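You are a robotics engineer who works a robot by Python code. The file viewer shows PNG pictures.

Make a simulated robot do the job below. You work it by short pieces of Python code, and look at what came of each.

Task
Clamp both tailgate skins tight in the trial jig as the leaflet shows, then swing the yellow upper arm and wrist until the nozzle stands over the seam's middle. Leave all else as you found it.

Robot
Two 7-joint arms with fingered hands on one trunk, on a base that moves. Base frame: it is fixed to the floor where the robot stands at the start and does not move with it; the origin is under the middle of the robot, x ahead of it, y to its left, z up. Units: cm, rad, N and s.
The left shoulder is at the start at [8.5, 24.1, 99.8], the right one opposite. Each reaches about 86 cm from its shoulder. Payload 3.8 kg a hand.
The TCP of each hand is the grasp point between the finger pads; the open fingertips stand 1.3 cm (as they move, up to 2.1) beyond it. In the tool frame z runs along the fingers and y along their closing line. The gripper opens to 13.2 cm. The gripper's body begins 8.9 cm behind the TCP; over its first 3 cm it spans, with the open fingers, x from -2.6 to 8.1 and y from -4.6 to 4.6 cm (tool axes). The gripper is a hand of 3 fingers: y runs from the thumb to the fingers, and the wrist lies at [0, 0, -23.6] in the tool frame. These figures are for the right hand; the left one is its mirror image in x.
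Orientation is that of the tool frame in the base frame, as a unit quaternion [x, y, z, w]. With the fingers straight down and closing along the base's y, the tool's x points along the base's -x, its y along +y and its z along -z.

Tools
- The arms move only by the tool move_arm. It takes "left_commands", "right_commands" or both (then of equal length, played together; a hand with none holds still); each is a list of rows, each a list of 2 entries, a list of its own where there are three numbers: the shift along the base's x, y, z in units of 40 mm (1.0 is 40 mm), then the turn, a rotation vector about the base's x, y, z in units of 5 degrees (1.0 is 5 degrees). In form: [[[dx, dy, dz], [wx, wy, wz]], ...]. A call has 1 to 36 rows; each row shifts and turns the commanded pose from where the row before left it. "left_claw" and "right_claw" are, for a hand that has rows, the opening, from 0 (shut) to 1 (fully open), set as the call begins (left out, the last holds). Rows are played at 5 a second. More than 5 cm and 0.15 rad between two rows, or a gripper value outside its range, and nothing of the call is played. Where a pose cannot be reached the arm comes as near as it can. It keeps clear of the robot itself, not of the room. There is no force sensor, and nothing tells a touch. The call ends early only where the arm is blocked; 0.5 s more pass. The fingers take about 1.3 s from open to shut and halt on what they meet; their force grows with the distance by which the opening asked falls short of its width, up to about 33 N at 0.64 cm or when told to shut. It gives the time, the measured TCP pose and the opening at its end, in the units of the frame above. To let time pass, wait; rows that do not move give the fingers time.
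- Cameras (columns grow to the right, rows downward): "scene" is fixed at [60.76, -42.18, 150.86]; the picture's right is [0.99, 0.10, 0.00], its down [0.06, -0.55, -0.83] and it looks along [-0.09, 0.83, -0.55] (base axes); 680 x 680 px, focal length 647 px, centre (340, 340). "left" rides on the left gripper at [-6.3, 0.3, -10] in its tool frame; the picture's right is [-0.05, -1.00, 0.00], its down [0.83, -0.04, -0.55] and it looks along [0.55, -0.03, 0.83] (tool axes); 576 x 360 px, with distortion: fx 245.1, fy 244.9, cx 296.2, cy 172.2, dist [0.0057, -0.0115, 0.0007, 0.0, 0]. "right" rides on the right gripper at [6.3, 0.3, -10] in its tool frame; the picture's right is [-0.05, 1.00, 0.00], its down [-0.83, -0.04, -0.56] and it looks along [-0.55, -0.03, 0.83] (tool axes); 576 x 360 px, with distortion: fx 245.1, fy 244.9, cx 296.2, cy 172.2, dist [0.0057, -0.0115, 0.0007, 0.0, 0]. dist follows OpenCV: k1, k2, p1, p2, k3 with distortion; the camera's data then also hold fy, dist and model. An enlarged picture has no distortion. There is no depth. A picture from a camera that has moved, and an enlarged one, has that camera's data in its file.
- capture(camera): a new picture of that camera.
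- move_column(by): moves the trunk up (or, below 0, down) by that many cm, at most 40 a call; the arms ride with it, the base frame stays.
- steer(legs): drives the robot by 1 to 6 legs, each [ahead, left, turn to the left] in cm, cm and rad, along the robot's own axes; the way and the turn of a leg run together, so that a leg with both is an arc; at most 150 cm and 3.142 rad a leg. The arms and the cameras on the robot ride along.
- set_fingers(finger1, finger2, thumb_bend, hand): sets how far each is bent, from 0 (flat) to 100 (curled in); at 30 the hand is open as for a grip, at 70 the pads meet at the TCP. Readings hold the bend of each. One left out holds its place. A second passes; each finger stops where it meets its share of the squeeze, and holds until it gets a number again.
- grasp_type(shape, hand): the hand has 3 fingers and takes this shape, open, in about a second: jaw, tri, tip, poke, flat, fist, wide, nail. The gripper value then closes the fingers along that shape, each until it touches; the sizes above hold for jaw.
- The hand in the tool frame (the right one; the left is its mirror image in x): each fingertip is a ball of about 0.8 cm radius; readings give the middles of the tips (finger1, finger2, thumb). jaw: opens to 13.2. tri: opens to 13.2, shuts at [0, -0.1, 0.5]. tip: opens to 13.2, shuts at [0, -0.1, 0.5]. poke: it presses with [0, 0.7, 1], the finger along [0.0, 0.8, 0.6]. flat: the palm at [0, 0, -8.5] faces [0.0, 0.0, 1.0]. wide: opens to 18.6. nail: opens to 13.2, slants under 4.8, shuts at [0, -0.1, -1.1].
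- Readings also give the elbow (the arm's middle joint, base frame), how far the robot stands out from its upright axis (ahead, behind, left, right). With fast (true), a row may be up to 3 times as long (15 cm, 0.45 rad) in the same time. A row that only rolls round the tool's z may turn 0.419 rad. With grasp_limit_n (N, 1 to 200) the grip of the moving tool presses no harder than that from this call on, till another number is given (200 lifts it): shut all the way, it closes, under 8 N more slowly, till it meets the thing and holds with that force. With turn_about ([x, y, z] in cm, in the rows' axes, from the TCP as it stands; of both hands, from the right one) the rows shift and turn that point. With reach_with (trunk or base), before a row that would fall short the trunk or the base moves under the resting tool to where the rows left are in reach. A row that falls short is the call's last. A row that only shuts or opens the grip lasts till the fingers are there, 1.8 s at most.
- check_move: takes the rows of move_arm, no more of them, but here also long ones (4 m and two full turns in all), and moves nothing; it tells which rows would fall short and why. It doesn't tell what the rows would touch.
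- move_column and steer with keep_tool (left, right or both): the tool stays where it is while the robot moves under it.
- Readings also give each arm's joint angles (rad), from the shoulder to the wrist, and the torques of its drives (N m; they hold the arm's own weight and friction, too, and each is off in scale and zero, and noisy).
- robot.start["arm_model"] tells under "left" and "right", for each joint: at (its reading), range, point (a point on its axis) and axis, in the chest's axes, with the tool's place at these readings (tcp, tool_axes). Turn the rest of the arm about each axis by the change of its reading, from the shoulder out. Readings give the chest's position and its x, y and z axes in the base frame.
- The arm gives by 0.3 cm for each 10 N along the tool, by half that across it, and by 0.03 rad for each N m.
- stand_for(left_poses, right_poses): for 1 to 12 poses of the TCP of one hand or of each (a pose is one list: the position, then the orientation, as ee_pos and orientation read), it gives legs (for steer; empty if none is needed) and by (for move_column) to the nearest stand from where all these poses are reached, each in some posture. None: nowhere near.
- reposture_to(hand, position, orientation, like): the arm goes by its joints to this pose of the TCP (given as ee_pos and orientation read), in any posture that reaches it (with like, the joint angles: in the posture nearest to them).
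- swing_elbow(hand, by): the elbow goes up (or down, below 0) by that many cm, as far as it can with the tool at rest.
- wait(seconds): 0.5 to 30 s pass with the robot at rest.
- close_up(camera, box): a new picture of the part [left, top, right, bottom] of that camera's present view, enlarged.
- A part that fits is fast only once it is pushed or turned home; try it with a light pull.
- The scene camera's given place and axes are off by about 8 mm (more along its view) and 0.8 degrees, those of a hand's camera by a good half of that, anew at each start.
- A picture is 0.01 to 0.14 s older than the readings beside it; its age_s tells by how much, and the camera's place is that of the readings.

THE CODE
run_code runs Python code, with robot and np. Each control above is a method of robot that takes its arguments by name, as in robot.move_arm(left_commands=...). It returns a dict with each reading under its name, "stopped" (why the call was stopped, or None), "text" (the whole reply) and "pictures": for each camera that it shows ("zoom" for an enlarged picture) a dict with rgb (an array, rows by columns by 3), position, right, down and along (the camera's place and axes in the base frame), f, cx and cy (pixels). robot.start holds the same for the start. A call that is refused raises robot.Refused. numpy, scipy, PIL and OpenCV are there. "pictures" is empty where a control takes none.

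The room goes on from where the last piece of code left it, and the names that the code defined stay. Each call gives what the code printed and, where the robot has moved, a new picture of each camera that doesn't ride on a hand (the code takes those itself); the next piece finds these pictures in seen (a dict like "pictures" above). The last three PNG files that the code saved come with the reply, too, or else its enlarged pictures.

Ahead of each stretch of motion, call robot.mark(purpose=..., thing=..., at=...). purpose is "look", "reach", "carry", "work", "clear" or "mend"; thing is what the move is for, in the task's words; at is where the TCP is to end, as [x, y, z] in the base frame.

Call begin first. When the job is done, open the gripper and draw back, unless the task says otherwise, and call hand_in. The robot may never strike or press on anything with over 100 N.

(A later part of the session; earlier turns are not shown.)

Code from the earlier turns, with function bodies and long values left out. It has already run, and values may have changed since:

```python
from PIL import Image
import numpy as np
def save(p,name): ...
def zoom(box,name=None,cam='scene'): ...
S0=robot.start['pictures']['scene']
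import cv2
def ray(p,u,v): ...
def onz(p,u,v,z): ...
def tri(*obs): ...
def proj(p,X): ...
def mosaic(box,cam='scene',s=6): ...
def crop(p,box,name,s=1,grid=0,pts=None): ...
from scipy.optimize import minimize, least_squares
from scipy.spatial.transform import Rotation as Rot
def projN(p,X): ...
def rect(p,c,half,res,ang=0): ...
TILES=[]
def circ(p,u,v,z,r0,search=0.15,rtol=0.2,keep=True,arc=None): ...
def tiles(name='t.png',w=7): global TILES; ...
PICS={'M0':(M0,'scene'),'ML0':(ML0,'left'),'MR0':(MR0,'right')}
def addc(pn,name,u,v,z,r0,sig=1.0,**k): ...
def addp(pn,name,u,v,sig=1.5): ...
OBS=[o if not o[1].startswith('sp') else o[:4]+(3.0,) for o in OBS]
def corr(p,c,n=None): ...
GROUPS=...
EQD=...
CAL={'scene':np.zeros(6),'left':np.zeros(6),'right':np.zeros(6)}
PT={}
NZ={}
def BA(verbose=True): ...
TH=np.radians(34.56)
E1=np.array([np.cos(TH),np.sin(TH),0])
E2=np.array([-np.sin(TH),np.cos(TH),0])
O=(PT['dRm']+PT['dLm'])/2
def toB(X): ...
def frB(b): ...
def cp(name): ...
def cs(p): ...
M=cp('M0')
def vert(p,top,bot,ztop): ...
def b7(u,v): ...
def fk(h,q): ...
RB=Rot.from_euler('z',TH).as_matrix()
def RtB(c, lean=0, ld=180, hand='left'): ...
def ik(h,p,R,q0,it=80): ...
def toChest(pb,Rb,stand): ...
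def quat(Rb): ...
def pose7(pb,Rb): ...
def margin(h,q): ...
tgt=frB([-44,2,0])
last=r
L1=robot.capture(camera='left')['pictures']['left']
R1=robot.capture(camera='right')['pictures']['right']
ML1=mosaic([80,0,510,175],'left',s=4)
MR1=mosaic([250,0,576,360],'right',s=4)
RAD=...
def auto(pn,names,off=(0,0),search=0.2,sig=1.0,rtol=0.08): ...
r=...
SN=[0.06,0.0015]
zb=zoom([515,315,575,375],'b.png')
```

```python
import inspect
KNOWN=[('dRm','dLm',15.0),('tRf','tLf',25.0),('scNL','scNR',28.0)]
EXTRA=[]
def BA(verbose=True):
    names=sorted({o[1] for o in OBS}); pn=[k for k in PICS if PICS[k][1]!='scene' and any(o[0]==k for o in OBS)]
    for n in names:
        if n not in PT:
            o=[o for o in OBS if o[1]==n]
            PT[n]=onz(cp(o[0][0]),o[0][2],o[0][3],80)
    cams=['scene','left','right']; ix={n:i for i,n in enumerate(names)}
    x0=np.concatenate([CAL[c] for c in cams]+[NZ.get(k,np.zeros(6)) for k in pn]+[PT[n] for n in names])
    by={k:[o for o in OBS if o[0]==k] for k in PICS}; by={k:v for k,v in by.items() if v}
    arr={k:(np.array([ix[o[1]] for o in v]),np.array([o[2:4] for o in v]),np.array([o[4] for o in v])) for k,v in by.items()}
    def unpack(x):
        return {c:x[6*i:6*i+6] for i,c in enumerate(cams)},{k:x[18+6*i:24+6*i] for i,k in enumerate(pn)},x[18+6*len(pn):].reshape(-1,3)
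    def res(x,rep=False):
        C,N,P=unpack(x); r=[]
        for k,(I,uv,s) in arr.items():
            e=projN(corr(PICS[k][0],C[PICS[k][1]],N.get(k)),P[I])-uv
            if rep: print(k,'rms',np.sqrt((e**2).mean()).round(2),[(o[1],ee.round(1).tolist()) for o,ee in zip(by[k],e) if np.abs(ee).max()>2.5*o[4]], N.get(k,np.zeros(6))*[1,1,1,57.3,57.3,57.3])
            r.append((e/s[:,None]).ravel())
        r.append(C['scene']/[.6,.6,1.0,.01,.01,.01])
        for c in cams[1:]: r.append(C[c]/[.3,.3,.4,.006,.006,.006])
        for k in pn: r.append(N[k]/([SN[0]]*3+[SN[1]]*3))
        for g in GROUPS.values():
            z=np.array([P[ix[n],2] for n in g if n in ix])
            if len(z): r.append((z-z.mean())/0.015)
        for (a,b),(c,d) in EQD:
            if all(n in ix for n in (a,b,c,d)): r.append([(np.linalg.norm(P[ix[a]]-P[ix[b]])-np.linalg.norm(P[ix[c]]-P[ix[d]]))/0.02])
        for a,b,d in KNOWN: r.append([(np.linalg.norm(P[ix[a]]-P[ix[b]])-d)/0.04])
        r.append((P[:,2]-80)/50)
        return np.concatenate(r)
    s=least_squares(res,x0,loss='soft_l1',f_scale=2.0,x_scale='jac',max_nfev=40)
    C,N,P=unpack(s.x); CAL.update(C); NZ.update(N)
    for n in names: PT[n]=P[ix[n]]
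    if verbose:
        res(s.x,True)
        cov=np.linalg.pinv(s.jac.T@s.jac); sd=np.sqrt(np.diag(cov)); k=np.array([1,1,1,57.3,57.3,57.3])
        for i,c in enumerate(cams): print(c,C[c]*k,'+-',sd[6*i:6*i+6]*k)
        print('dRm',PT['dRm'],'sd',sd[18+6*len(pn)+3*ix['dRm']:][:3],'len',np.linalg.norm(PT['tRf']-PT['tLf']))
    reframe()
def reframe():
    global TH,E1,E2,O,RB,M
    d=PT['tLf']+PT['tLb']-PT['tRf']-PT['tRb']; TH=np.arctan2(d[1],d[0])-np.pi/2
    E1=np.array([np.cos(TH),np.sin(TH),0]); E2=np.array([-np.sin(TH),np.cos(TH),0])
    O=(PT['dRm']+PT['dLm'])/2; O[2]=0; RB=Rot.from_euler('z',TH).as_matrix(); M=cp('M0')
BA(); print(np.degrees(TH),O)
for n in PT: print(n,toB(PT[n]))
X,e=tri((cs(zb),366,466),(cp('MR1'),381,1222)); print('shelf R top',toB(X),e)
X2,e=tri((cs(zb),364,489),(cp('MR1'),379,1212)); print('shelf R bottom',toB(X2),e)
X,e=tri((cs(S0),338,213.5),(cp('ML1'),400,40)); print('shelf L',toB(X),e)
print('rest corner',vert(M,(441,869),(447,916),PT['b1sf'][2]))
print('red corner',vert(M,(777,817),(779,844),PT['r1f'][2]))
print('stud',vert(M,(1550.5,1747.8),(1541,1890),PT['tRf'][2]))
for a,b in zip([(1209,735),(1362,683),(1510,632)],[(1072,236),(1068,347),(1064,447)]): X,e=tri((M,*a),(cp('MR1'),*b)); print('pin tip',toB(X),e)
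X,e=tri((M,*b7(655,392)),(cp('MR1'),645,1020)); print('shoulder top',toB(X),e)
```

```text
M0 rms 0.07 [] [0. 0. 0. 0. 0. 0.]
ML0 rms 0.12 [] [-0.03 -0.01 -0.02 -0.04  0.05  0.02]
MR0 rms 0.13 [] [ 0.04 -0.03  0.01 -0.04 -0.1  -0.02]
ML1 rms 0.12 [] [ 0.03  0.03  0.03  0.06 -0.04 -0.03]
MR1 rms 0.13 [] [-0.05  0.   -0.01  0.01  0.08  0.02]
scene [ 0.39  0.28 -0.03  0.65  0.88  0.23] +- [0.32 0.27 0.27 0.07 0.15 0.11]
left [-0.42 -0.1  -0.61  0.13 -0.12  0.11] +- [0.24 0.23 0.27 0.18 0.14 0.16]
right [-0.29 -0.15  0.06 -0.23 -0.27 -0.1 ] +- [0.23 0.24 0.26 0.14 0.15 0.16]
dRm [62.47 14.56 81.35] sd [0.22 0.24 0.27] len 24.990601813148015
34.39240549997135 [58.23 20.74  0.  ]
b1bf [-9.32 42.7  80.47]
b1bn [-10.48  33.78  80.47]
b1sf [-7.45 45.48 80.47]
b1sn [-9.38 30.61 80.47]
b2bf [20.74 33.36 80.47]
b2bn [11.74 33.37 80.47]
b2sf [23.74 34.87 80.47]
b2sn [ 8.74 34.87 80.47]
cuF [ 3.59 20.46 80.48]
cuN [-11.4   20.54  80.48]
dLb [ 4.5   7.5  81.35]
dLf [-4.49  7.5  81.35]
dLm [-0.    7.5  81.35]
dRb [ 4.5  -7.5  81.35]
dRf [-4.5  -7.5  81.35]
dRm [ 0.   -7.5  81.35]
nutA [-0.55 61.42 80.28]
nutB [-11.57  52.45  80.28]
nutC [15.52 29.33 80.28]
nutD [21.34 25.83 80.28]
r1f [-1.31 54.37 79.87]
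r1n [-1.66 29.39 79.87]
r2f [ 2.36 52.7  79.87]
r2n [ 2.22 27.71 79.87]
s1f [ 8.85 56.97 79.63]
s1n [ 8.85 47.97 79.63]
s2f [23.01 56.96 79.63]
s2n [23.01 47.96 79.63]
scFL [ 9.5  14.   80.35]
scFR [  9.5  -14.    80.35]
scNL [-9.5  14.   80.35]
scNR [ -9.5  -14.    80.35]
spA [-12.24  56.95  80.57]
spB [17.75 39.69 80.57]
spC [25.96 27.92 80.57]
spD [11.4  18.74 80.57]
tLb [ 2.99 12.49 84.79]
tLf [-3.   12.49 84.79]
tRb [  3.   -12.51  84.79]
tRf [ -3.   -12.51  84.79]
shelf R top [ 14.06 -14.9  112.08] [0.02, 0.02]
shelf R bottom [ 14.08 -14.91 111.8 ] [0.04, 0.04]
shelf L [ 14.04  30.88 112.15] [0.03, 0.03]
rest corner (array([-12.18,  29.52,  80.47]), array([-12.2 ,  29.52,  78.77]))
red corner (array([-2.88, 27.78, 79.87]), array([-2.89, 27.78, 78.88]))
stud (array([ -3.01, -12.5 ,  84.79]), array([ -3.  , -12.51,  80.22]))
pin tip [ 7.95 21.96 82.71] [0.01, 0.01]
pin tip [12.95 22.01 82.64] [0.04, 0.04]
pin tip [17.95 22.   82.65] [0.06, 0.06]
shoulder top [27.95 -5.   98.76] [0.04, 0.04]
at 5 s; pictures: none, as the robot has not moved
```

```python
from scipy.spatial.transform import Slerp
def poseB(h,r=None):
    r=r or last
    return toB(r[h+'_ee_pos']), RB.T@Rot.from_quat(r[h+'_orientation']).as_matrix()
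def rows_for(start,wps,smooth=True):
    # wps: (pB, RB or None, cm per row[, rad per row])
    P=[np.array(start[0],float)]; Rs=[start[1]]; S=[0.]; K=[start[1]]
    for i,w in enumerate(wps):
        p=np.array(w[0],float); R=K[-1] if w[1] is None else w[1]; v=w[2]; om=w[3] if len(w)>3 else 0.11
        a=np.linalg.norm(Rot.from_matrix(R@K[-1].T).as_rotvec()); p0=P[-1]
        n=max(1,int(np.ceil(max(np.linalg.norm(p-p0)/v,a/om)-1e-6)))
        for k in range(1,n+1): P.append(p0+(p-p0)*k/n); S.append(i+k/n)
        K.append(R)
    P=np.array(P); S=np.array(S)
    if smooth and len(P)>2:
        Pp=np.vstack([P[:1],P[:1],P,P[-1:],P[-1:]]); Sp=np.r_[S[0],S[0],S,S[-1],S[-1]]
        P=.25*Pp[:-2]+.5*Pp[1:-1]+.25*Pp[2:]; S=.25*Sp[:-2]+.5*Sp[1:-1]+.25*Sp[2:]
    RR=Slerp(np.arange(len(K)),Rot.from_matrix(np.array(K)))(np.clip(S,0,len(K)-1))
    rows=[]
    for i in range(1,len(P)):
        d=RB@(P[i]-P[i-1])/4; w=RB@(RR[i]*RR[i-1].inv()).as_rotvec()/np.radians(5)
        rows.append([[float(x) for x in d],[float(x) for x in w]])
    return rows
ZR=[[0,0,0],[0,0,0]]
def show(h,r=None):
    r=r or last; p,R=poseB(h,r); x=R[:,0]*(-1 if h=='left' else 1)
    print(h,'t',r['t'],'B',p,'c %.2f'%np.degrees(np.arctan2(x[1],x[0])),'z',np.round(np.degrees(R[:2,2]),2),'open',r[h+'_opening'],'q',np.array(r[h+'_joint angles']),'elb',toB(r[h+'_elbow']),'STOP '+str(r['stopped']) if r['stopped'] else '')
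def play(L=None,R_=None,lc=None,rc=None,**kw):
    global last
    n=max(len(L or []),len(R_ or []))
    if L is not None: L=L+[ZR]*(n-len(L))
    if R_ is not None: R_=R_+[ZR]*(n-len(R_))
    for i in range(0,n,36):
        a=dict(kw)
        if L is not None:
            a['left_commands']=L[i:i+36]
            if lc is not None: a['left_claw']=float(lc)
        if R_ is not None:
            a['right_commands']=R_[i:i+36]
            if rc is not None: a['right_claw']=float(rc)
        last=robot.move_arm(**a)
        if last['stopped']: break
    if L is not None: show('left')
    if R_ is not None: show('right')
    return last
def mark(pu,thing,pb): robot.mark(purpose=pu,thing=thing,at=[round(float(v),1) for v in frB(pb)])
show('left');show('right')
RPARK=RtB(230,56,230,'right'); PPARK=(-19,-37,93)
rowsR=rows_for(poseB('right'),[((-16,-27,108),RtB(200,25,215,'right'),3.5),(PPARK,RPARK,3.5)])
rowsL=rows_for(poseB('left'),[((-3.9,20.5,112),RtB(-10),3),((-3.9,20.5,92),RtB(0),3)])
print(len(rowsR),len(rowsL))
print(robot.check_move(right_commands=rowsR)['text'])
rl2=rows_for(poseB('left'),[((-3.9,20.5,112),RtB(-10),30),((-3.9,20.5,81),RtB(0),10),((-3.9,20.5,90),RtB(0),10),((0,0,90),RtB(90),10,.5),((0,0,82),RtB(90),10)],False)
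print(robot.check_move(left_commands=rl2)['text'])
```

```text
left t 4.6 B [  4.3   23.16 127.19] c -21.88 z [0. 0.] open 13.19 q [ 0.4   2.5   0.44  1.36 -0.66  1.99 -1.23] elb [-16.75  38.86 136.47] 
right t 4.6 B [ -8.08 -10.3  116.85] c 158.01 z [-0.16 -0.05] open 13.18 q [ 2.3   0.69 -0.91  1.64  2.04 -2.01  0.08] elb [-18.43 -34.93 126.5 ] 
17 15
every row is in reach
right fingertips at the last pose, as now bent (base frame): [[56.1, -20.0, 91.6], [56.3, -18.7, 93.6], [71.0, -20.9, 92.7]]
left hand would fall short: row 11, 12 (row 11: joint 2 at its end (1 is at the shoulder); short by 3.3 cm and 0.262 rad; another posture of the arm reaches the last pose; with reach_with the robot looks for a place from which the rows are in reach)
left fingertips at the last pose, as now bent (base frame): [[51.4, 17.6, 81.5], [52.8, 15.6, 81.5], [64.4, 25.0, 81.6]]
at 5 s; pictures: scene
```

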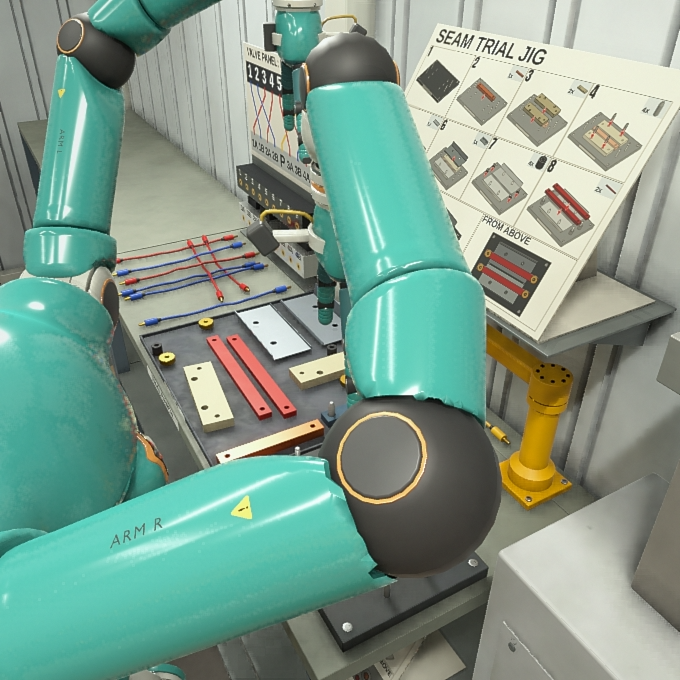

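```python
def chest(r=None):
    r=r or last; return np.array(r['chest position']),np.array(r['chest axes']).T
def fkB(h,q):
    P,C=chest(); p,R,pts,ax=fk(h,q); return toB(P+C@p),RB.T@C@R,np.array([toB(P+C@x) for x in pts])
def ikB(h,pb,Rb,q0):
    P,C=chest(); return ik(h,C.T@(frB(pb)-P),C.T@RB@Rb,q0,200)
print(last['chest axes'], fkB('left',last['left_joint angles'])[0], fkB('right',last['right_joint angles'])[0])
```

```text
[[0.9031, 0.2002, -0.38], [-0.2164, 0.9763, 0.0], [0.371, 0.0822, 0.925]] [  4.33  23.22 126.92] [ -7.95 -10.31 116.59]
at 5 s; pictures: none, as the robot has not moved
```

```python
qh,e=ikB('left',(-3.9,20.5,90),RtB(0),[0.6,1.25,-0.25,2.4,-1.7,1.8,-0.1]); print(qh,e,fkB('left',qh)[2][3])
qa=np.array(last['left_joint angles'])
for s in np.linspace(0,1,11):
    p,R,pts=fkB('left',qa+(qh-qa)*s); print(round(s,1),p,R[:,2],'cam',p+R@[-8,0,-10],'wrist',pts[5])
```

```text
[ 0.57  1.59  0.    2.51 -1.44  1.66 -0.08] 0.3647374216235321 [ -8.73  49.85 110.72]
0.0 [  4.33  23.22 126.92] [-0. -0. -1.] cam [ 11.76  20.25 136.92] wrist [  4.34  23.22 150.56]
0.1 [  5.26  25.37 122.83] [-0.03  0.04 -1.  ] cam [ 13.25  22.83 132.52] wrist [  5.96  24.5  146.45]
0.2 [  5.78  27.03 118.59] [-0.05  0.07 -1.  ] cam [ 14.18  24.84 128.02] wrist [  7.09  25.36 142.14]
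0.3 [  5.91  28.14 114.29] [-0.07  0.1  -0.99] cam [ 14.57  26.22 123.53] wrist [  7.67  25.78 137.75]
0.4 [  5.66  28.68 110.02] [-0.09  0.12 -0.99] cam [ 14.47  26.96 119.15] wrist [  7.69  25.77 133.39]
0.5 [  5.04  28.64 105.86] [-0.09  0.14 -0.99] cam [ 13.89  27.08 114.98] wrist [  7.14  25.38 129.18]
0.6 [  4.05  28.02 101.91] [-0.08  0.14 -0.99] cam [ 12.85  26.61 111.11] wrist [  6.02  24.67 125.23]
0.7 [ 2.71 26.84 98.27] [-0.07  0.13 -0.99] cam [ 11.38  25.62 107.61] wrist [  4.34  23.72 121.64]
0.8 [ 0.99 25.15 95.01] [-0.05  0.11 -0.99] cam [  9.47  24.2  104.56] wrist [  2.17  22.64 118.49]
0.9 [-1.11 23.02 92.24] [-0.03  0.06 -1.  ] cam [  7.16  22.47 102.  ] wrist [ -0.45  21.54 115.82]
1.0 [-3.61 20.53 90.03] [-0.01 -0.   -1.  ] cam [ 4.46 20.55 99.98] wrist [ -3.43  20.55 113.67]
at 5 s; pictures: none, as the robot has not moved
```

```python
mark('reach','copper backing bar',(-3,22,112))
last=robot.steer(legs=[[-3,-1,0]]); show('left'); show('right'); print(last['robot x, y, heading'], toB(last['chest position']))
rowsR=rows_for(poseB('right'),[((-17,-27,108),RtB(200,25,215,'right'),3.5),(PPARK,RPARK,3.5)])
rowsL=rows_for(poseB('left'),[((-6,21,108),RtB(-8),1.6)])
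play(rowsL,rowsR,lc=0.45)
qh,e=ikB('left',(-3.9,20.5,90),RtB(0),[0.6,1.25,-0.25,2.4,-1.7,1.8,-0.1]); print(qh,e,fkB('left',qh)[2][3])
qa=np.array(last['left_joint angles'])
for s in np.linspace(0,1,6):
    p,R,pts=fkB('left',qa+(qh-qa)*s); print(round(s,1),p,R[:,2],'cam',p+R@[-9.5,0,-10],'wrist',pts[5])
print(last['left_fingertips'],last['left_bend'])
R2=robot.capture(camera='right')['pictures']['right']; save(R2,'b.png')
```

```text
left t 6.0 B [  1.2   23.45 127.11] c -21.88 z [0. 0.] open 13.19 q [ 0.4   2.5   0.44  1.36 -0.66  1.99 -1.23] elb [-20.07  39.06 136.49] 
right t 6.0 B [-10.9  -10.07 116.74] c 158.01 z [-0.16 -0.05] open 13.18 q [ 2.3   0.69 -0.91  1.64  2.04 -2.01  0.08] elb [-21.65 -34.8  126.61] 
[18.76, -2.23, 0.218] [-42.79   2.64 111.14]
left t 10.0 B [ -6.04  20.89 107.97] c -8.04 z [0. 0.] open 5.91 q [ 0.79  2.12  0.14  2.23 -0.83  1.64 -0.48] elb [-17.99  48.3  127.6 ] 
right t 10.0 B [-19.17 -37.34  93.04] c -130.05 z [30.6  36.54] open 13.18 q [ 0.23  1.02  0.47  2.08  1.92 -1.4  -2.41] elb [-58.58 -47.35  93.77] 
[ 0.63  1.43 -0.01  2.42 -1.51  1.82 -0.13] 0.015535473287964762 [-10.61  48.67 106.11]
0.0 [ -6.12  20.84 107.97] [-0. -0. -1.] cam [  3.31  19.53 117.95] wrist [ -6.06  20.86 131.61]
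0.2 [ -4.87  21.8  104.27] [-0.01  0.02 -1.  ] cam [  4.7   20.51 114.12] wrist [ -4.54  21.35 127.91]
0.4 [ -4.02  22.23 100.52] [-0.02  0.03 -1.  ] cam [  5.62  21.06 110.32] wrist [ -3.58  21.53 124.15]
0.6 [-3.59 22.15 96.82] [-0.02  0.03 -1.  ] cam [  6.06  21.21 106.63] wrist [ -3.18  21.42 120.45]
0.8 [-3.56 21.56 93.28] [-0.01  0.02 -1.  ] cam [  6.04  21.   103.17] wrist [ -3.3   21.07 116.91]
1.0 [-3.91 20.5  90.  ] [ 0. -0. -1.] cam [  5.58  20.5  100.  ] wrist [ -3.92  20.5  113.64]
[[-1.13, 3.77, 0.47], [1.15, 3.65, 0.46], [-0.01, -3.92, 0.34]] [52.0, 52.0, 52.0]
at 10 s; pictures: scene, b.png
```

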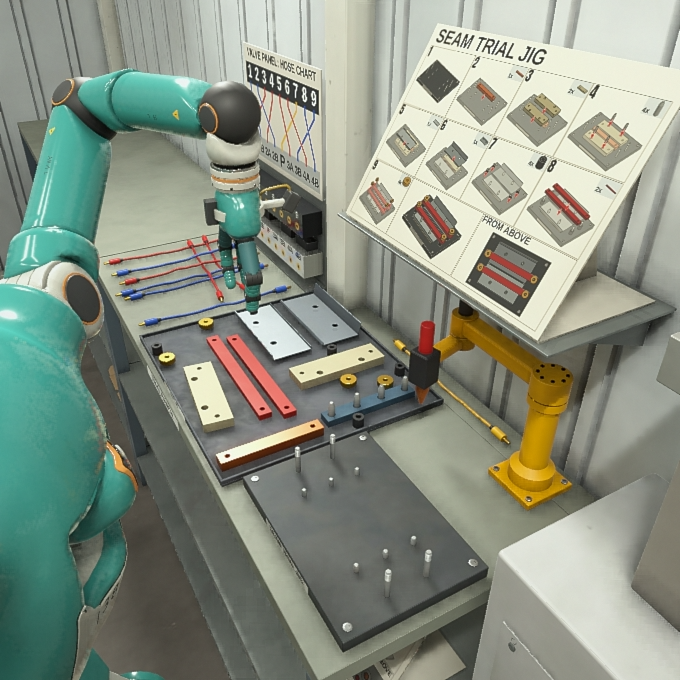

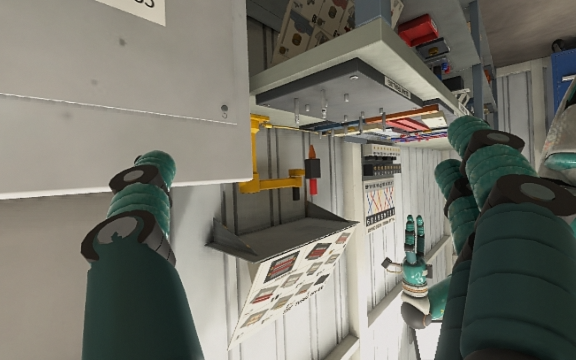

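```python
MR2=mosaic([195,50,465,280],'right',s=6); PICS['MR2']=(MR2,'right')
ML2=mosaic([60,0,560,200],'left',s=3); PICS['ML2']=(ML2,'left')
for n,f in (('ML2','a.png'),('MR2','b.png')):
    p=cp(n); H,W=p['rgb'].shape[:2]
    crop(p,[0,0,W,H],f,pts=[projN(p,X) for X in PT.values()])
print(toB(MR2['position']))
```

```text
[-27.1  -46.29  93.35]
at 10 s; pictures: a.png, b.png
```

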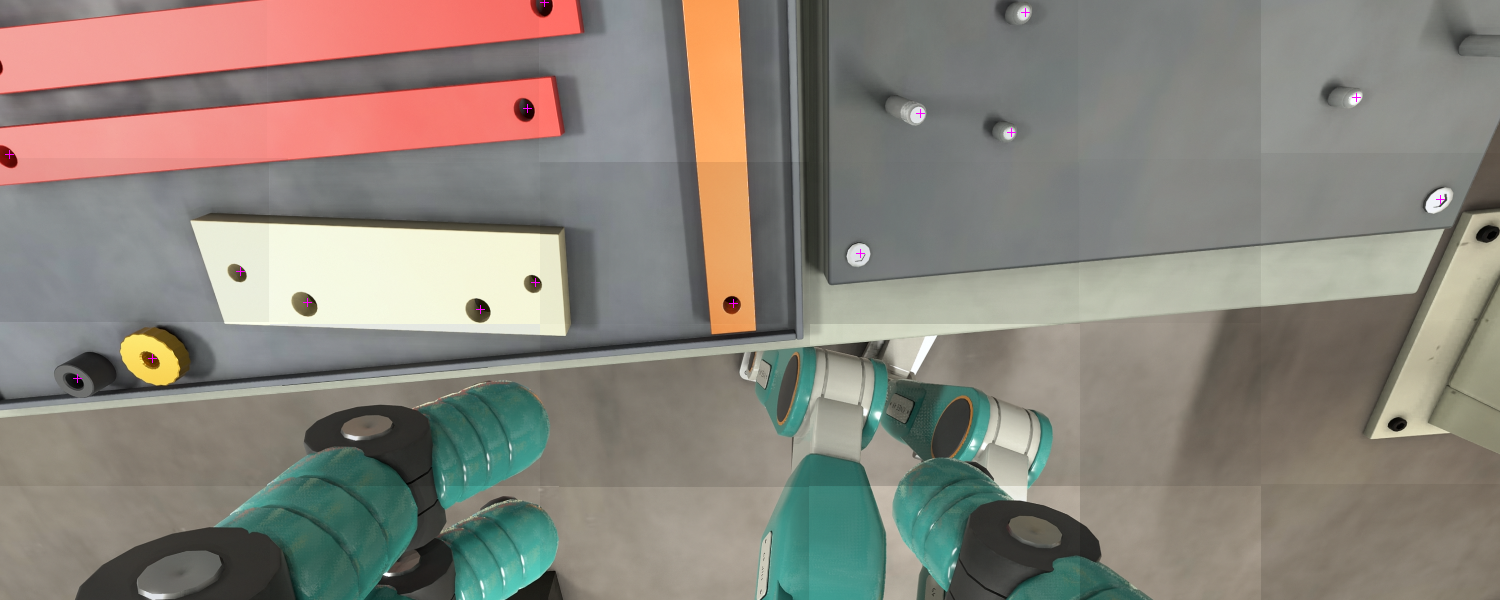

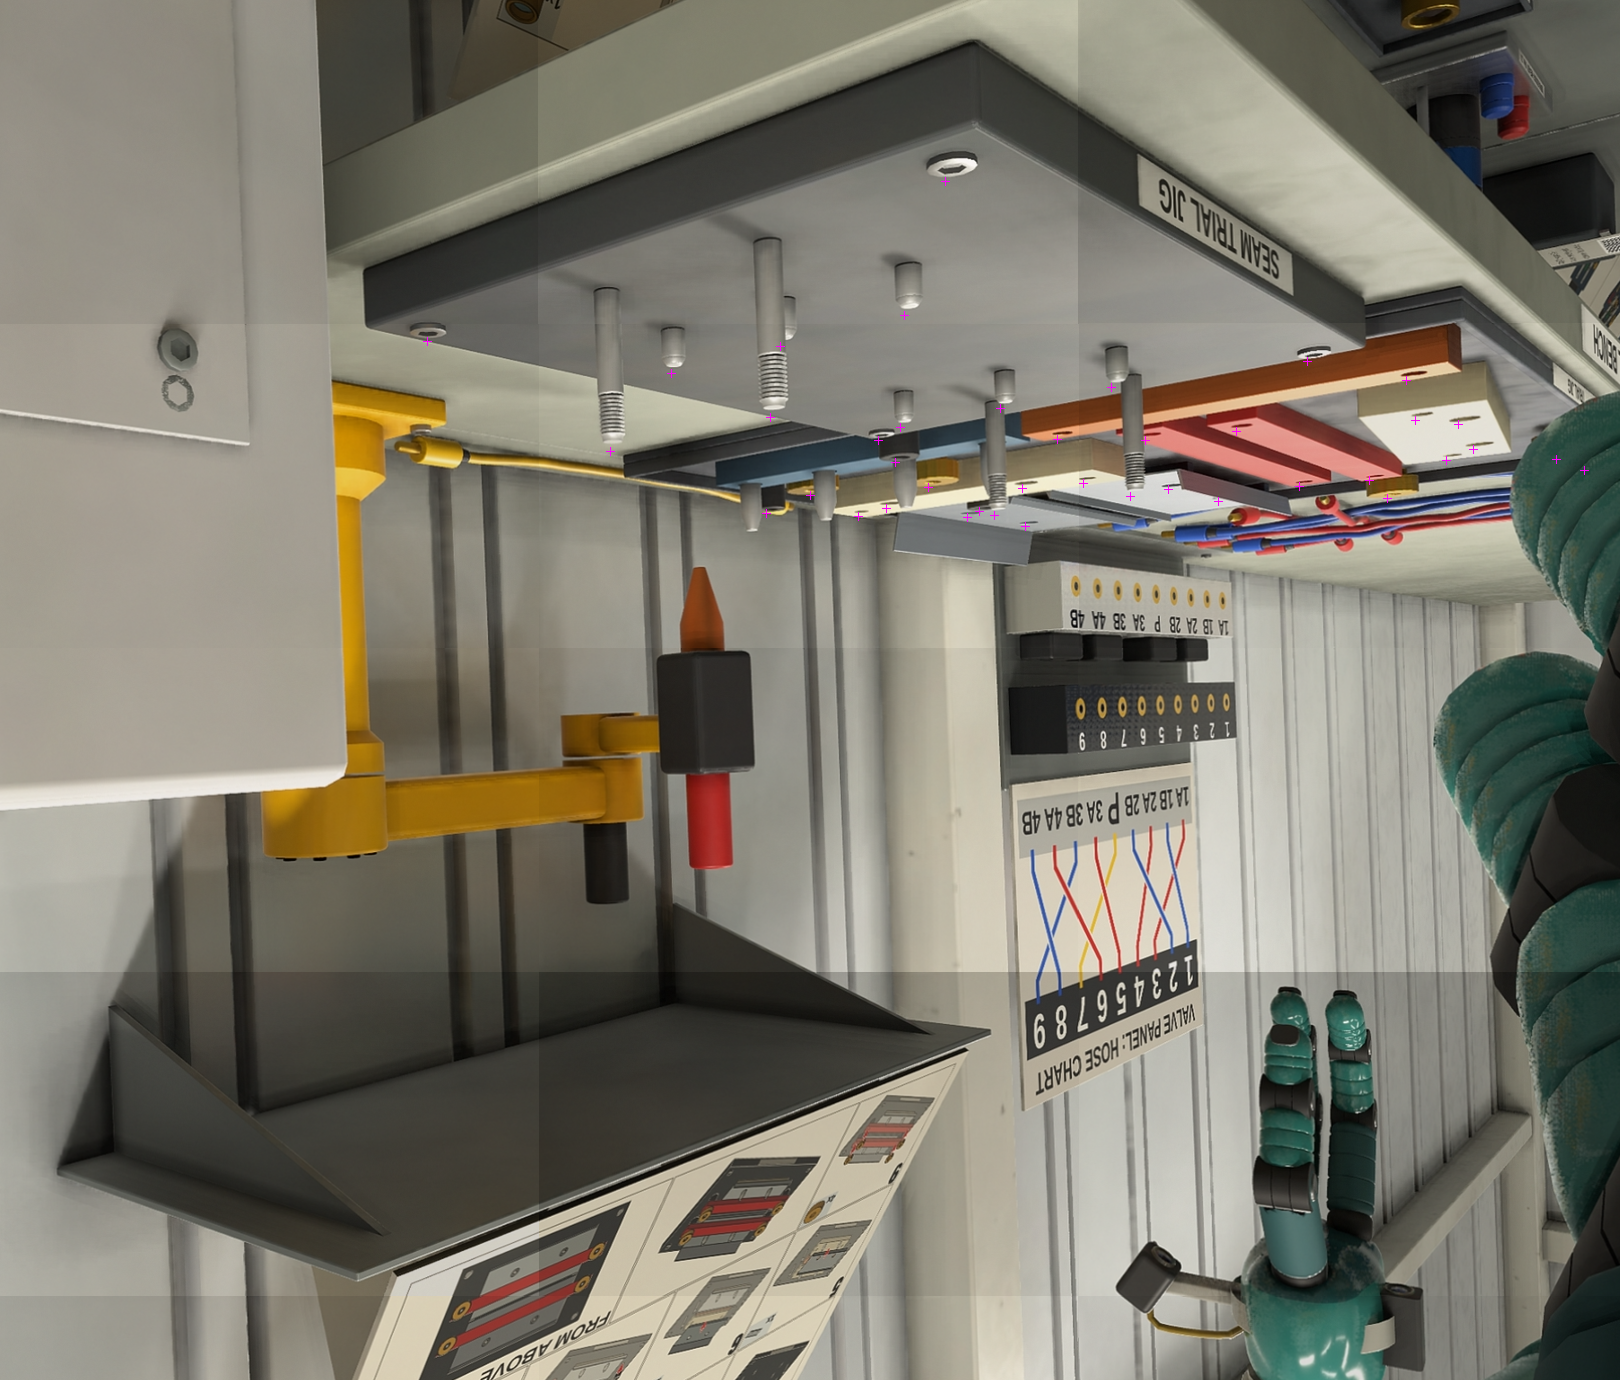

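```python
auto('ML2',['r1n','b1sf','b1bf','b1bn','b1sn','cuN','scNL','scNR','dLf','dLm','dRf','tLf','nutB'],off=(-2,1),search=0.15)
man={'scNR':(952,164),'scFR':(427,331),'scNL':(1314,353),'tRf':(775,405),'tRb':(614,439),'tLf':(1135,486),'tLb':(999,506),'dRf':(909,304),'dRb':(674,363),'dLf':(1117,380),'dLm':(1005,400),'dLb':(904,419),'cuN':(1413,374),'cuF':(1063,434),'b1sn':(1420,415),'b1bn':(1465,420)}
ims=[]
for n,(u,v) in man.items():
    t=cv2.resize(MR2['rgb'][v-16:v+16,u-32:u+32],None,fx=5,fy=5,interpolation=cv2.INTER_CUBIC); cv2.drawMarker(t,(160,80),(255,0,255),cv2.MARKER_CROSS,10); cv2.putText(t,n,(2,14),0,.5,(255,255,0)); ims.append(t)
Image.fromarray(np.vstack([np.hstack(ims[i:i+4]) for i in range(0,16,4)])).save('a.png'); tiles()
```

```text
at 10 s; pictures: a.png, t.png
```

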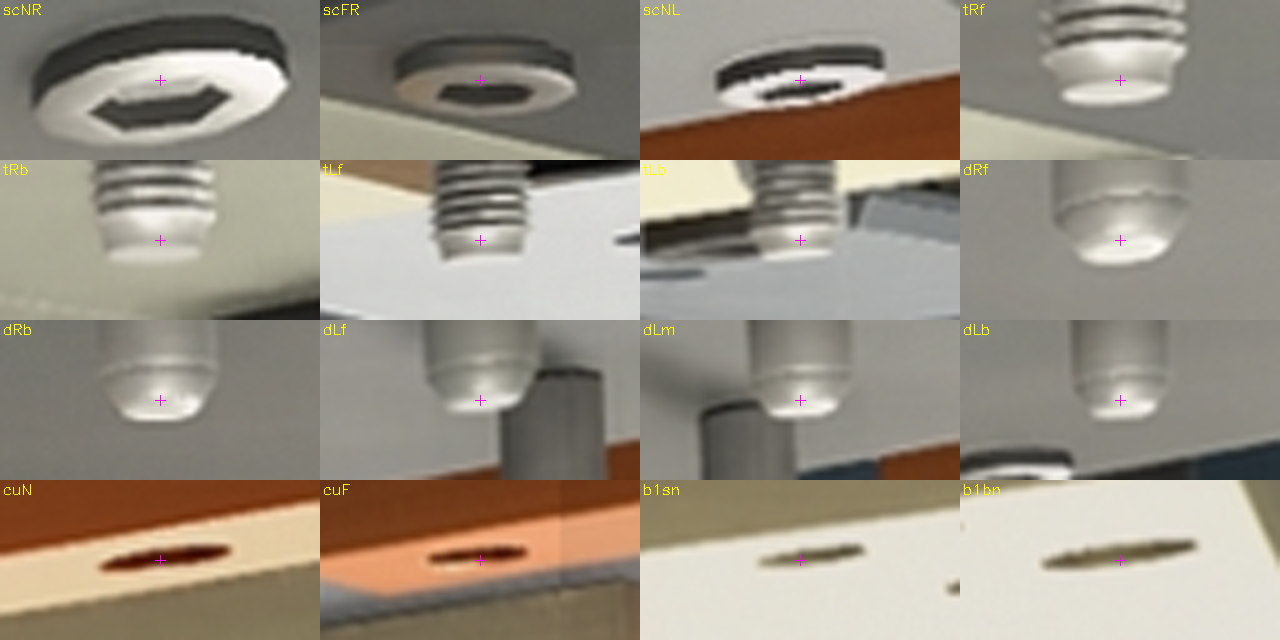

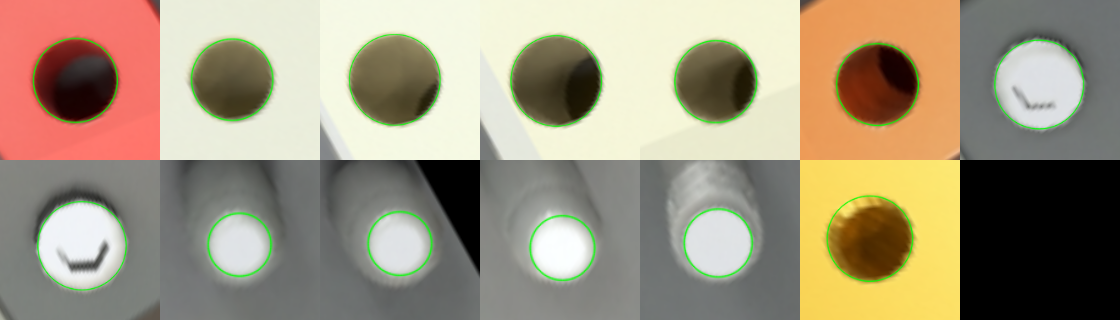

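```python
adj={'scNR':(1,17),'scFR':(6,10),'scNL':(2,7),'tRf':(-3,11),'tRb':(-5,12),'tLf':(2,14),'tLb':(-3,13),'dRf':(3,9),'dRb':(0,9),'dLf':(2,2),'dLm':(2,5),'dLb':(3,7),'cuN':(5,-2),'cuF':(-2,-4),'b1sn':(11,-4),'b1bn':(-1,-5)}
for n,(u,v) in man.items(): OBS.append(('MR2',n,u+adj[n][0]/5,v+adj[n][1]/5,1.0))
BA()
P2=cp('MR2')
def onB(p,u,v,axis,val):
    o,d=ray(p,u,v); o=toB(o); d=RB.T@d; return o+d*(val-o[axis])/d[axis]
print('shelf corners',onB(P2,358,1277,2,111.7),onB(P2,990,1031,2,111.7),onB(P2,58,1167,2,111.7))
a=onB(P2,928,1032,2,111.7); b=onB(P2,675,1003,2,111.7); print('left bracket',a,b,onB(P2,676,903,1,a[1]))
a=onB(P2,383,1232,2,111.7); print('right bracket',a,onB(P2,113,1152,2,111.7),onB(P2,112,1006,1,a[1]))
X,e=tri((M,*b7(102,516)),(P2,699,567)); NOZ=toB(X); print('nozzle',NOZ,e)
X,e=tri((M,*b7(132,186)),(P2,711,867)); print('handle top',toB(X),e)
print('handle base',onB(P2,708,772,0,toB(X)[0]), 'head bottom',onB(P2,703,650,0,toB(X)[0]))
X,e=tri((M,*b7(289,140)),(P2,605,820)); print('elbow top',toB(X),e, 'knob top',onB(P2,607,902,0,toB(X)[0]))
for n in ['cuN','cuF','b1sf','b1sn','dLm','tLf']: print(n,toB(PT[n]))
print('jig top',vert(M,(1550.5,1747.8),(1541,1890),PT['tRf'][2])[1],'floor',vert(M,(777,817),(779,844),PT['r1f'][2])[1])
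zc=PT['cuN'][2]
for q in [(516,1048),(549,1101),(1124,836),(1164,882)]: print('cu corner',toB(onz(M,*q,zc)))
```

```text
M0 rms 0.1 [] [0. 0. 0. 0. 0. 0.]
ML0 rms 0.13 [] [-0.02 -0.    0.   -0.02  0.05  0.03]
MR0 rms 0.12 [] [ 0.04 -0.03  0.   -0.04 -0.09 -0.02]
ML1 rms 0.15 [] [ 0.03  0.05  0.06  0.07 -0.02 -0.02]
MR1 rms 0.16 [] [-0.07  0.   -0.02  0.01  0.11  0.03]
MR2 rms 0.24 [] [ 0.01  0.01  0.02  0.02 -0.   -0.02]
ML2 rms 0.13 [] [ 0.01 -0.02 -0.06 -0.03 -0.03 -0.02]
scene [ 0.47  0.54 -0.02  0.65  0.84  0.22] +- [0.16 0.16 0.21 0.06 0.1  0.08]
left [-0.25 -0.27 -0.39  0.12 -0.1   0.1 ] +- [0.15 0.15 0.19 0.16 0.1  0.11]
right [-0.42 -0.22  0.26 -0.24 -0.29 -0.14] +- [0.14 0.18 0.12 0.09 0.12 0.08]
dRm [62.51 14.43 81.13] sd [0.11 0.12 0.18] len 24.989920822459325
shelf corners [ 13.9  -15.07 111.7 ] [ 14.1   30.94 111.7 ] [ 35.39 -14.71 111.7 ]
left bracket [ 16.96  28.91 111.7 ] [ 35.4   28.32 111.7 ] [ 35.45  28.91 105.17]
right bracket [ 16.73 -11.65 111.7 ] [ 35.45 -12.03 111.7 ] [ 35.67 -11.65 105.12]
nozzle [18.73 11.53 85.51] [0.0, 0.0]
handle top [ 18.63  11.41 100.45] [0.01, 0.01]
handle base [18.63 11.45 95.72] head bottom [18.63 11.45 89.65]
elbow top [27.91 13.92 98.42] [0.0, 0.0] knob top [ 27.91  13.81 102.94]
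cuN [-11.4   20.54  80.26]
cuF [ 3.59 20.46 80.25]
b1sf [-7.45 45.48 80.25]
b1sn [-9.38 30.61 80.25]
dLm [ 0.    7.5  81.13]
tLf [-3.   12.49 84.55]
jig top [ -2.99 -12.5   79.98] floor [-2.89 27.78 78.66]
cu corner [-12.87  21.67  80.26]
cu corner [-12.82  19.38  80.26]
cu corner [ 5.04 21.61 80.26]
cu corner [ 5.1  19.32 80.26]
at 10 s; pictures: none, as the robot has not moved
```

```python
pc=(toB(PT['cuN'])+toB(PT['cuF']))/2
hov=np.array([pc[0],pc[1],87.5])
qh,e=ikB('left',hov,RtB(-0.3),[0.63,1.35,-0.05,2.4,-1.6,1.8,-0.1]); print(qh,e,fkB('left',qh)[2][3])
mark('reach','copper backing bar',hov)
last=robot.reposture_to(hand='left',position=[float(v) for v in frB(hov)],orientation=[float(v) for v in quat(RtB(-0.3))],like=[float(v) for v in qh]); show('left')
ML3=mosaic([30,0,570,240],'left',s=3); PICS['ML3']=(ML3,'left')
p=cp('ML3'); H,W=p['rgb'].shape[:2]; crop(p,[0,0,W,H],'a.png',pts=[projN(p,X) for X in PT.values()])
print(last['left_fingertips'],toB(last['chest position']))
rl2=rows_for(poseB('left'),[((-3.9,20.5,80),RtB(0),10),((-3.9,20.5,88),RtB(0),10),((0,0,88),RtB(90),10,.5),((0,0,81.5),RtB(90),10)],False)
print(robot.check_move(left_commands=rl2)['text'])
```

```text
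[ 0.59  1.39 -0.05  2.43 -1.6   1.81 -0.15] 0.003946976209206085 [-10.93  48.75 104.27]
left t 12.1 B [-3.89 20.46 87.43] c -0.24 z [ 0.08 -0.14] open 5.91 q [ 0.59  1.4  -0.06  2.43 -1.6   1.78 -0.15] elb [-11.05  48.81 105.14] 
[[-1.13, 3.77, 0.47], [1.15, 3.65, 0.46], [-0.01, -3.92, 0.34]] [-42.92   2.77 111.23]
every row is in reach
left fingertips at the last pose, as now bent (base frame): [[54.5, 19.5, 81.1], [55.9, 17.5, 81.1], [61.4, 22.8, 81.2]]
at 12 s; pictures: scene, a.png
```

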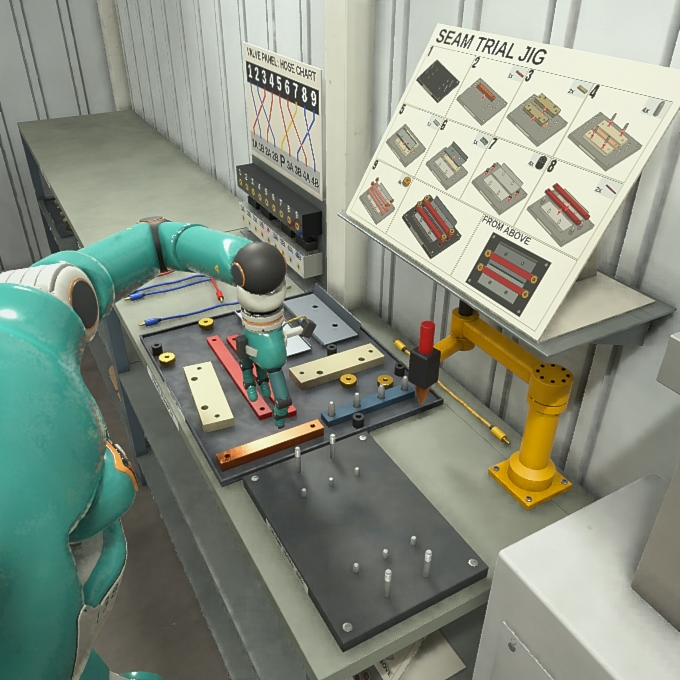

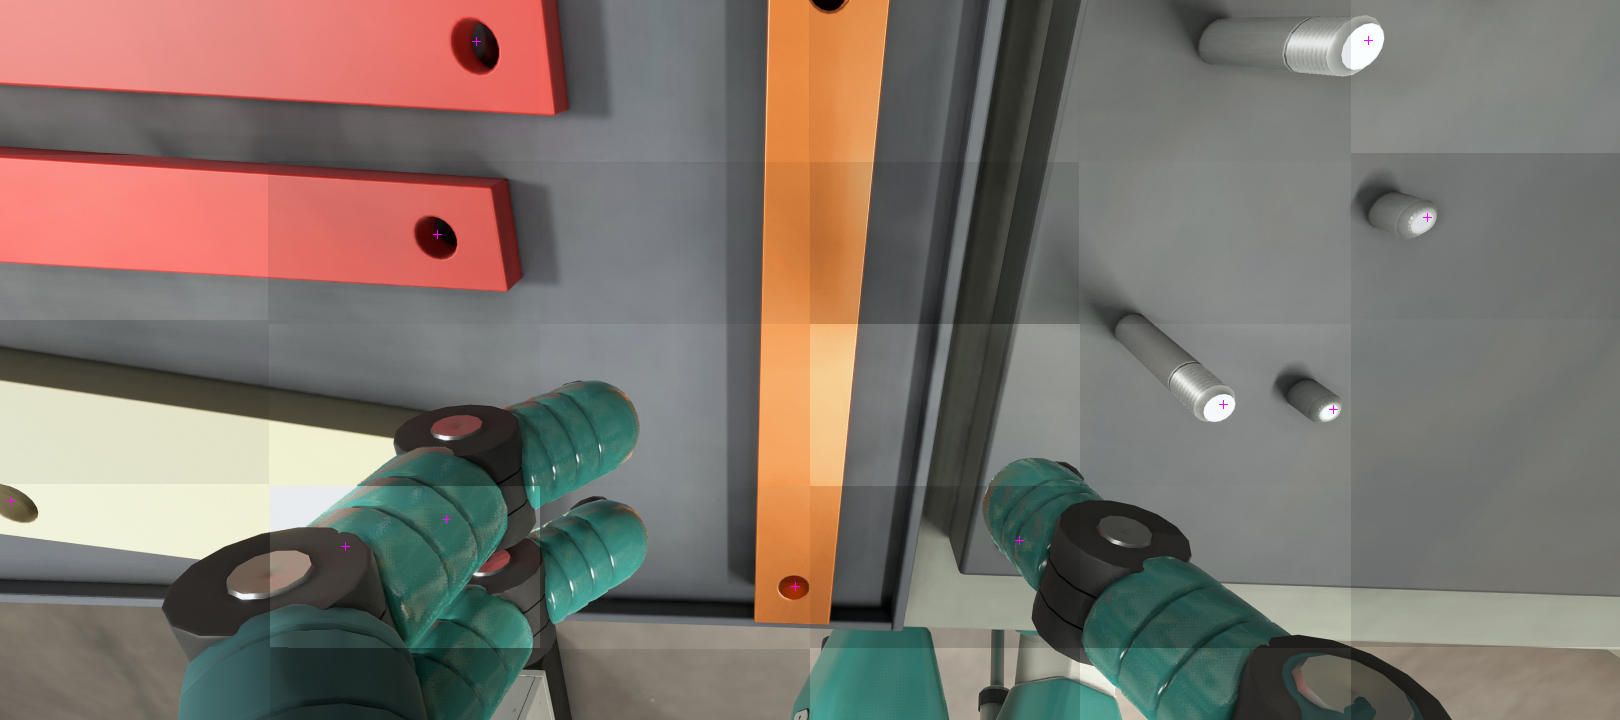

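```python
auto('ML3',['r1n','r2n','cuN','dLf','dLm','tLf','tLb'],off=(-3,3),search=0.15,sig=1.5); TILES.clear()
BA()
def tipsW(h='left',r=None):
    r=r or last; return np.array(r[h+'_ee_pos'])+Rot.from_quat(r[h+'_orientation']).apply(np.array(r[h+'_fingertips']))
def camnow(cam):
    p=robot.capture(camera=cam)['pictures'][cam]; return corr(p,CAL[cam],NZ['MR2'] if cam=='right' and RFIX else None)
RFIX=True
def look(cam,pb,size,name=None,draw=None,tips=False):
    # zoom on bench point pb, box size in px of the plain picture
    b=camnow(cam); u,v=projN(b,frB(pb)); H,W=b['rgb'].shape[:2]; w=size; h=size*H/W
    l=int(round(np.clip(u-w/2,0,W-w))); t=int(round(np.clip(v-h/2,0,H-h)))
    p=robot.close_up(camera=cam,box=[l,t,l+int(w),t+int(h)])['pictures']['zoom']
    p=corr(p,CAL[cam],NZ['MR2'] if cam=='right' and RFIX else None)
    if name:
        im=p['rgb'].copy()
        if tips:
            for X in tipsW():
                q=projN(p,X); rad=0.8*p['f']/((X-p['position'])@p['along']); cv2.circle(im,(int(q[0]),int(q[1])),int(rad),(255,0,255),1,cv2.LINE_AA)
        for X in (draw or []):
            q=projN(p,frB(X)); cv2.drawMarker(im,(int(q[0]),int(q[1])),(255,0,255),cv2.MARKER_CROSS,9)
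        if cam=='right': im=im[::-1,::-1]
        Image.fromarray(np.ascontiguousarray(im)).save(name)
    return p
pl=poseB('left')[0]
look('scene',pl,113,'a.png',tips=True); look('right',pl,96,'b.png',tips=True); look('left',pl,250,'c.png',tips=True)
```

```text
M0 rms 0.09 [] [0. 0. 0. 0. 0. 0.]
ML0 rms 0.12 [] [-0.02 -0.    0.   -0.01  0.05  0.03]
MR0 rms 0.13 [] [ 0.04 -0.03  0.   -0.05 -0.09 -0.02]
ML1 rms 0.16 [] [ 0.02  0.06  0.06  0.07 -0.02 -0.01]
MR1 rms 0.18 [] [-0.07  0.   -0.02  0.01  0.12  0.03]
MR2 rms 0.23 [] [-0.    0.    0.02  0.03  0.01 -0.01]
ML2 rms 0.15 [] [-0.01 -0.02 -0.06 -0.03 -0.02 -0.02]
ML3 rms 0.25 [] [ 0.03 -0.   -0.    0.   -0.01 -0.01]
scene [ 0.49  0.54 -0.05  0.65  0.82  0.22] +- [0.15 0.16 0.2  0.06 0.09 0.08]
left [-0.21 -0.31 -0.43  0.05 -0.1   0.09] +- [0.14 0.13 0.17 0.12 0.09 0.1 ]
right [-0.44 -0.2   0.25 -0.24 -0.28 -0.14] +- [0.13 0.17 0.11 0.09 0.12 0.08]
dRm [62.51 14.4  81.16] sd [0.11 0.11 0.17] len 24.990317932514127
at 12 s; pictures: a.png, b.png, c.png
```

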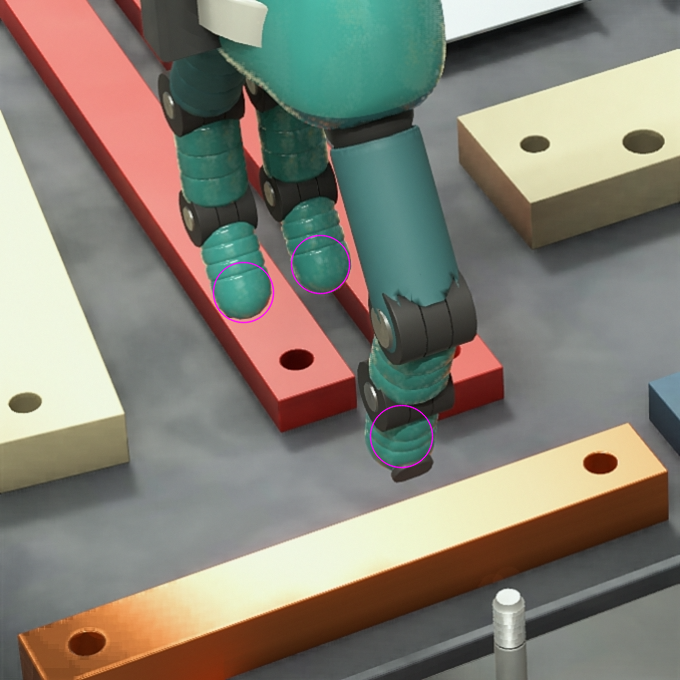

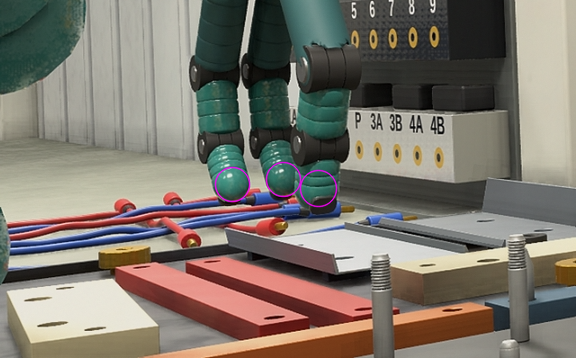

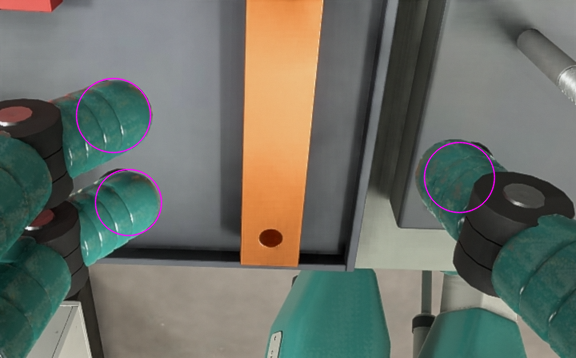

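```python
def go(wps,claw=None,h='left',smooth=True,**kw):
    rows=rows_for(poseB(h),wps,smooth)
    return play(rows,None,lc=claw,**kw) if h=='left' else play(None,rows,rc=claw,**kw)
def grip(claw,h='left',**kw):
    r=play([ZR],None,lc=claw,**kw) if h=='left' else play(None,[ZR],rc=claw,**kw)
    print('tips',r[h+'_fingertips'],r[h+'_bend']); return r
pc=(toB(PT['cuN'])+toB(PT['cuF']))/2
g=np.array([pc[0],pc[1]+0.12,80.15])
mark('reach','copper backing bar',g)
go([((g[0],g[1],82.5),RtB(-0.3),1.3),(g,None,0.8)],claw=3.5/13.2)
grip(0)
pl=poseB('left')[0]
look('scene',pl,140,'a.png',tips=True); look('right',pl,110,'b.png',tips=True); look('left',pl,400,'c.png',tips=True)
```

```text
left t 14.2 B [-3.88 20.62 80.23] c -0.36 z [0. 0.] open 3.45 q [ 0.51  1.37 -0.25  2.4  -1.83  1.63 -0.19] elb [-12.26  49.22 102.72] 
left t 15.6 B [-3.9  20.6  80.19] c -0.36 z [0. 0.] open 1.85 q [ 0.51  1.37 -0.25  2.4  -1.83  1.63 -0.19] elb [-12.07  49.47 102.71] 
tips [[-1.2, 1.69, 0.55], [1.26, 1.66, 0.55], [-0.02, -1.86, 0.31]] [65.0, 65.0, 64.0]
at 16 s; pictures: scene, a.png, b.png, c.png
```

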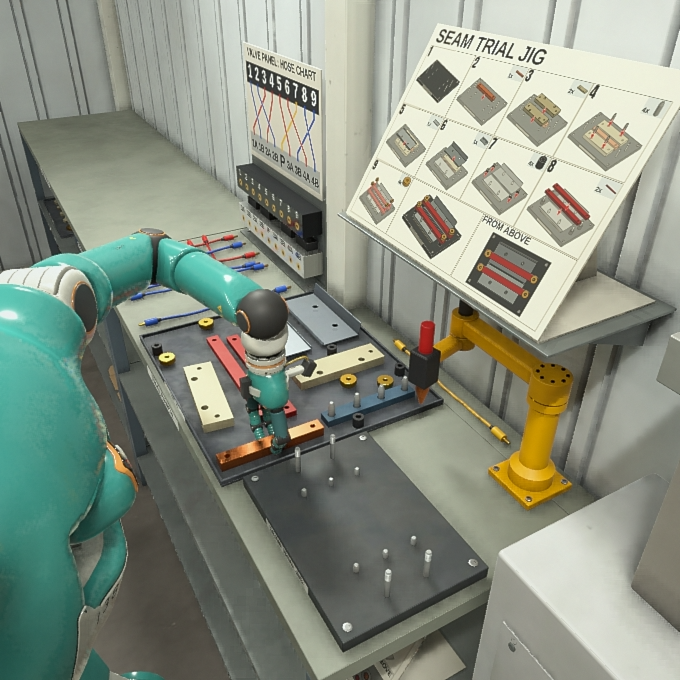

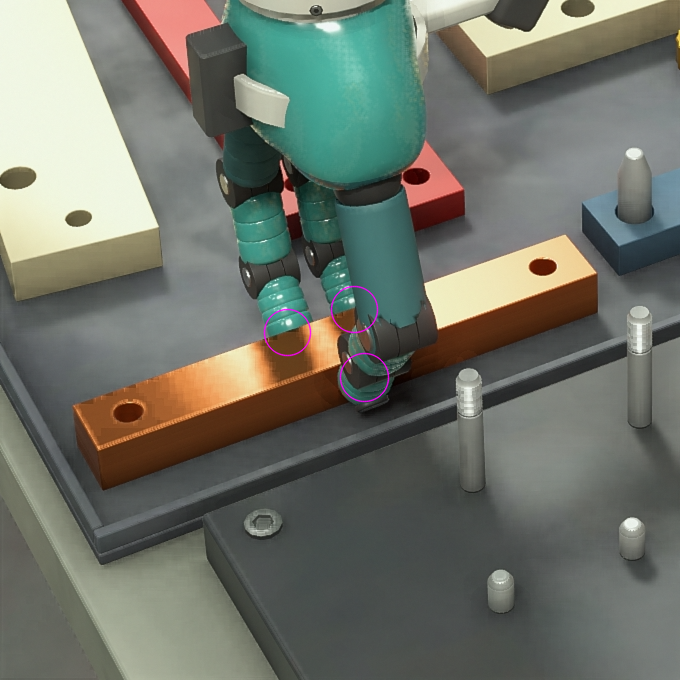

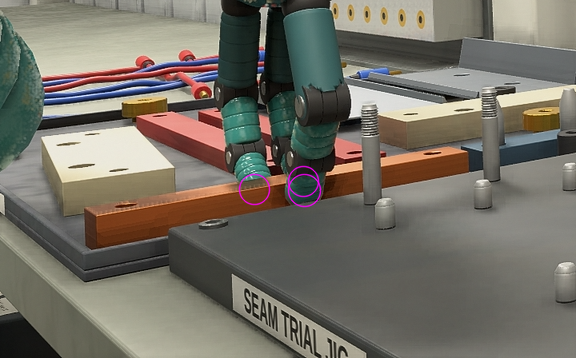

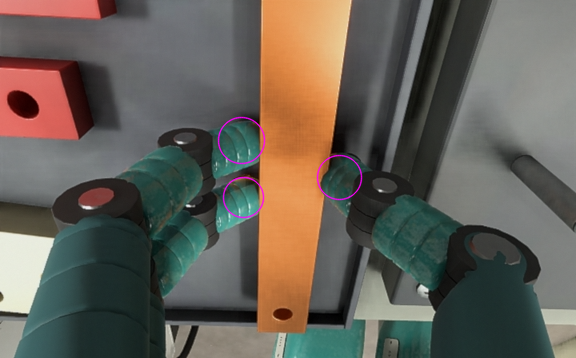

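```python
hv=np.array([-0.1,0,83.3])
mark('carry','copper backing bar',(-0.1,0,81.6))
go([((g[0],g[1],82),None,1.0),((g[0],g[1],87.5),None,2.2),((-0.1,0,87.5),RtB(90),3,0.13),(hv,None,1.5)])
print(last['left_fingertips'])
def addhand(name,box=[0,0,576,360],s=2):
    PICS[name]=(mosaic(box,'left',s=s),'left'); return cp(name)
sa=look('scene',(0,7.5,83),113,'a.png',draw=[(0,7.5,83.35)]); sb=look('scene',(0,-7.5,83),113,'b.png',draw=[(0,-7.5,83.35)]); rb=look('right',(0,0,82),150,'c.png',draw=[(0,7.5,83.35),(0,-7.5,83.35)])
```

```text
left t 20.7 B [ 0.01  0.17 83.4 ] c 89.87 z [-0.21  0.15] open 1.85 q [ 1.45  0.97 -1.    2.02 -1.75  1.68  1.71] elb [  1.08  29.89 104.87] 
[[-1.2, 1.69, 0.55], [1.26, 1.66, 0.55], [-0.02, -1.86, 0.31]]
at 21 s; pictures: scene, a.png, b.png, c.png
```

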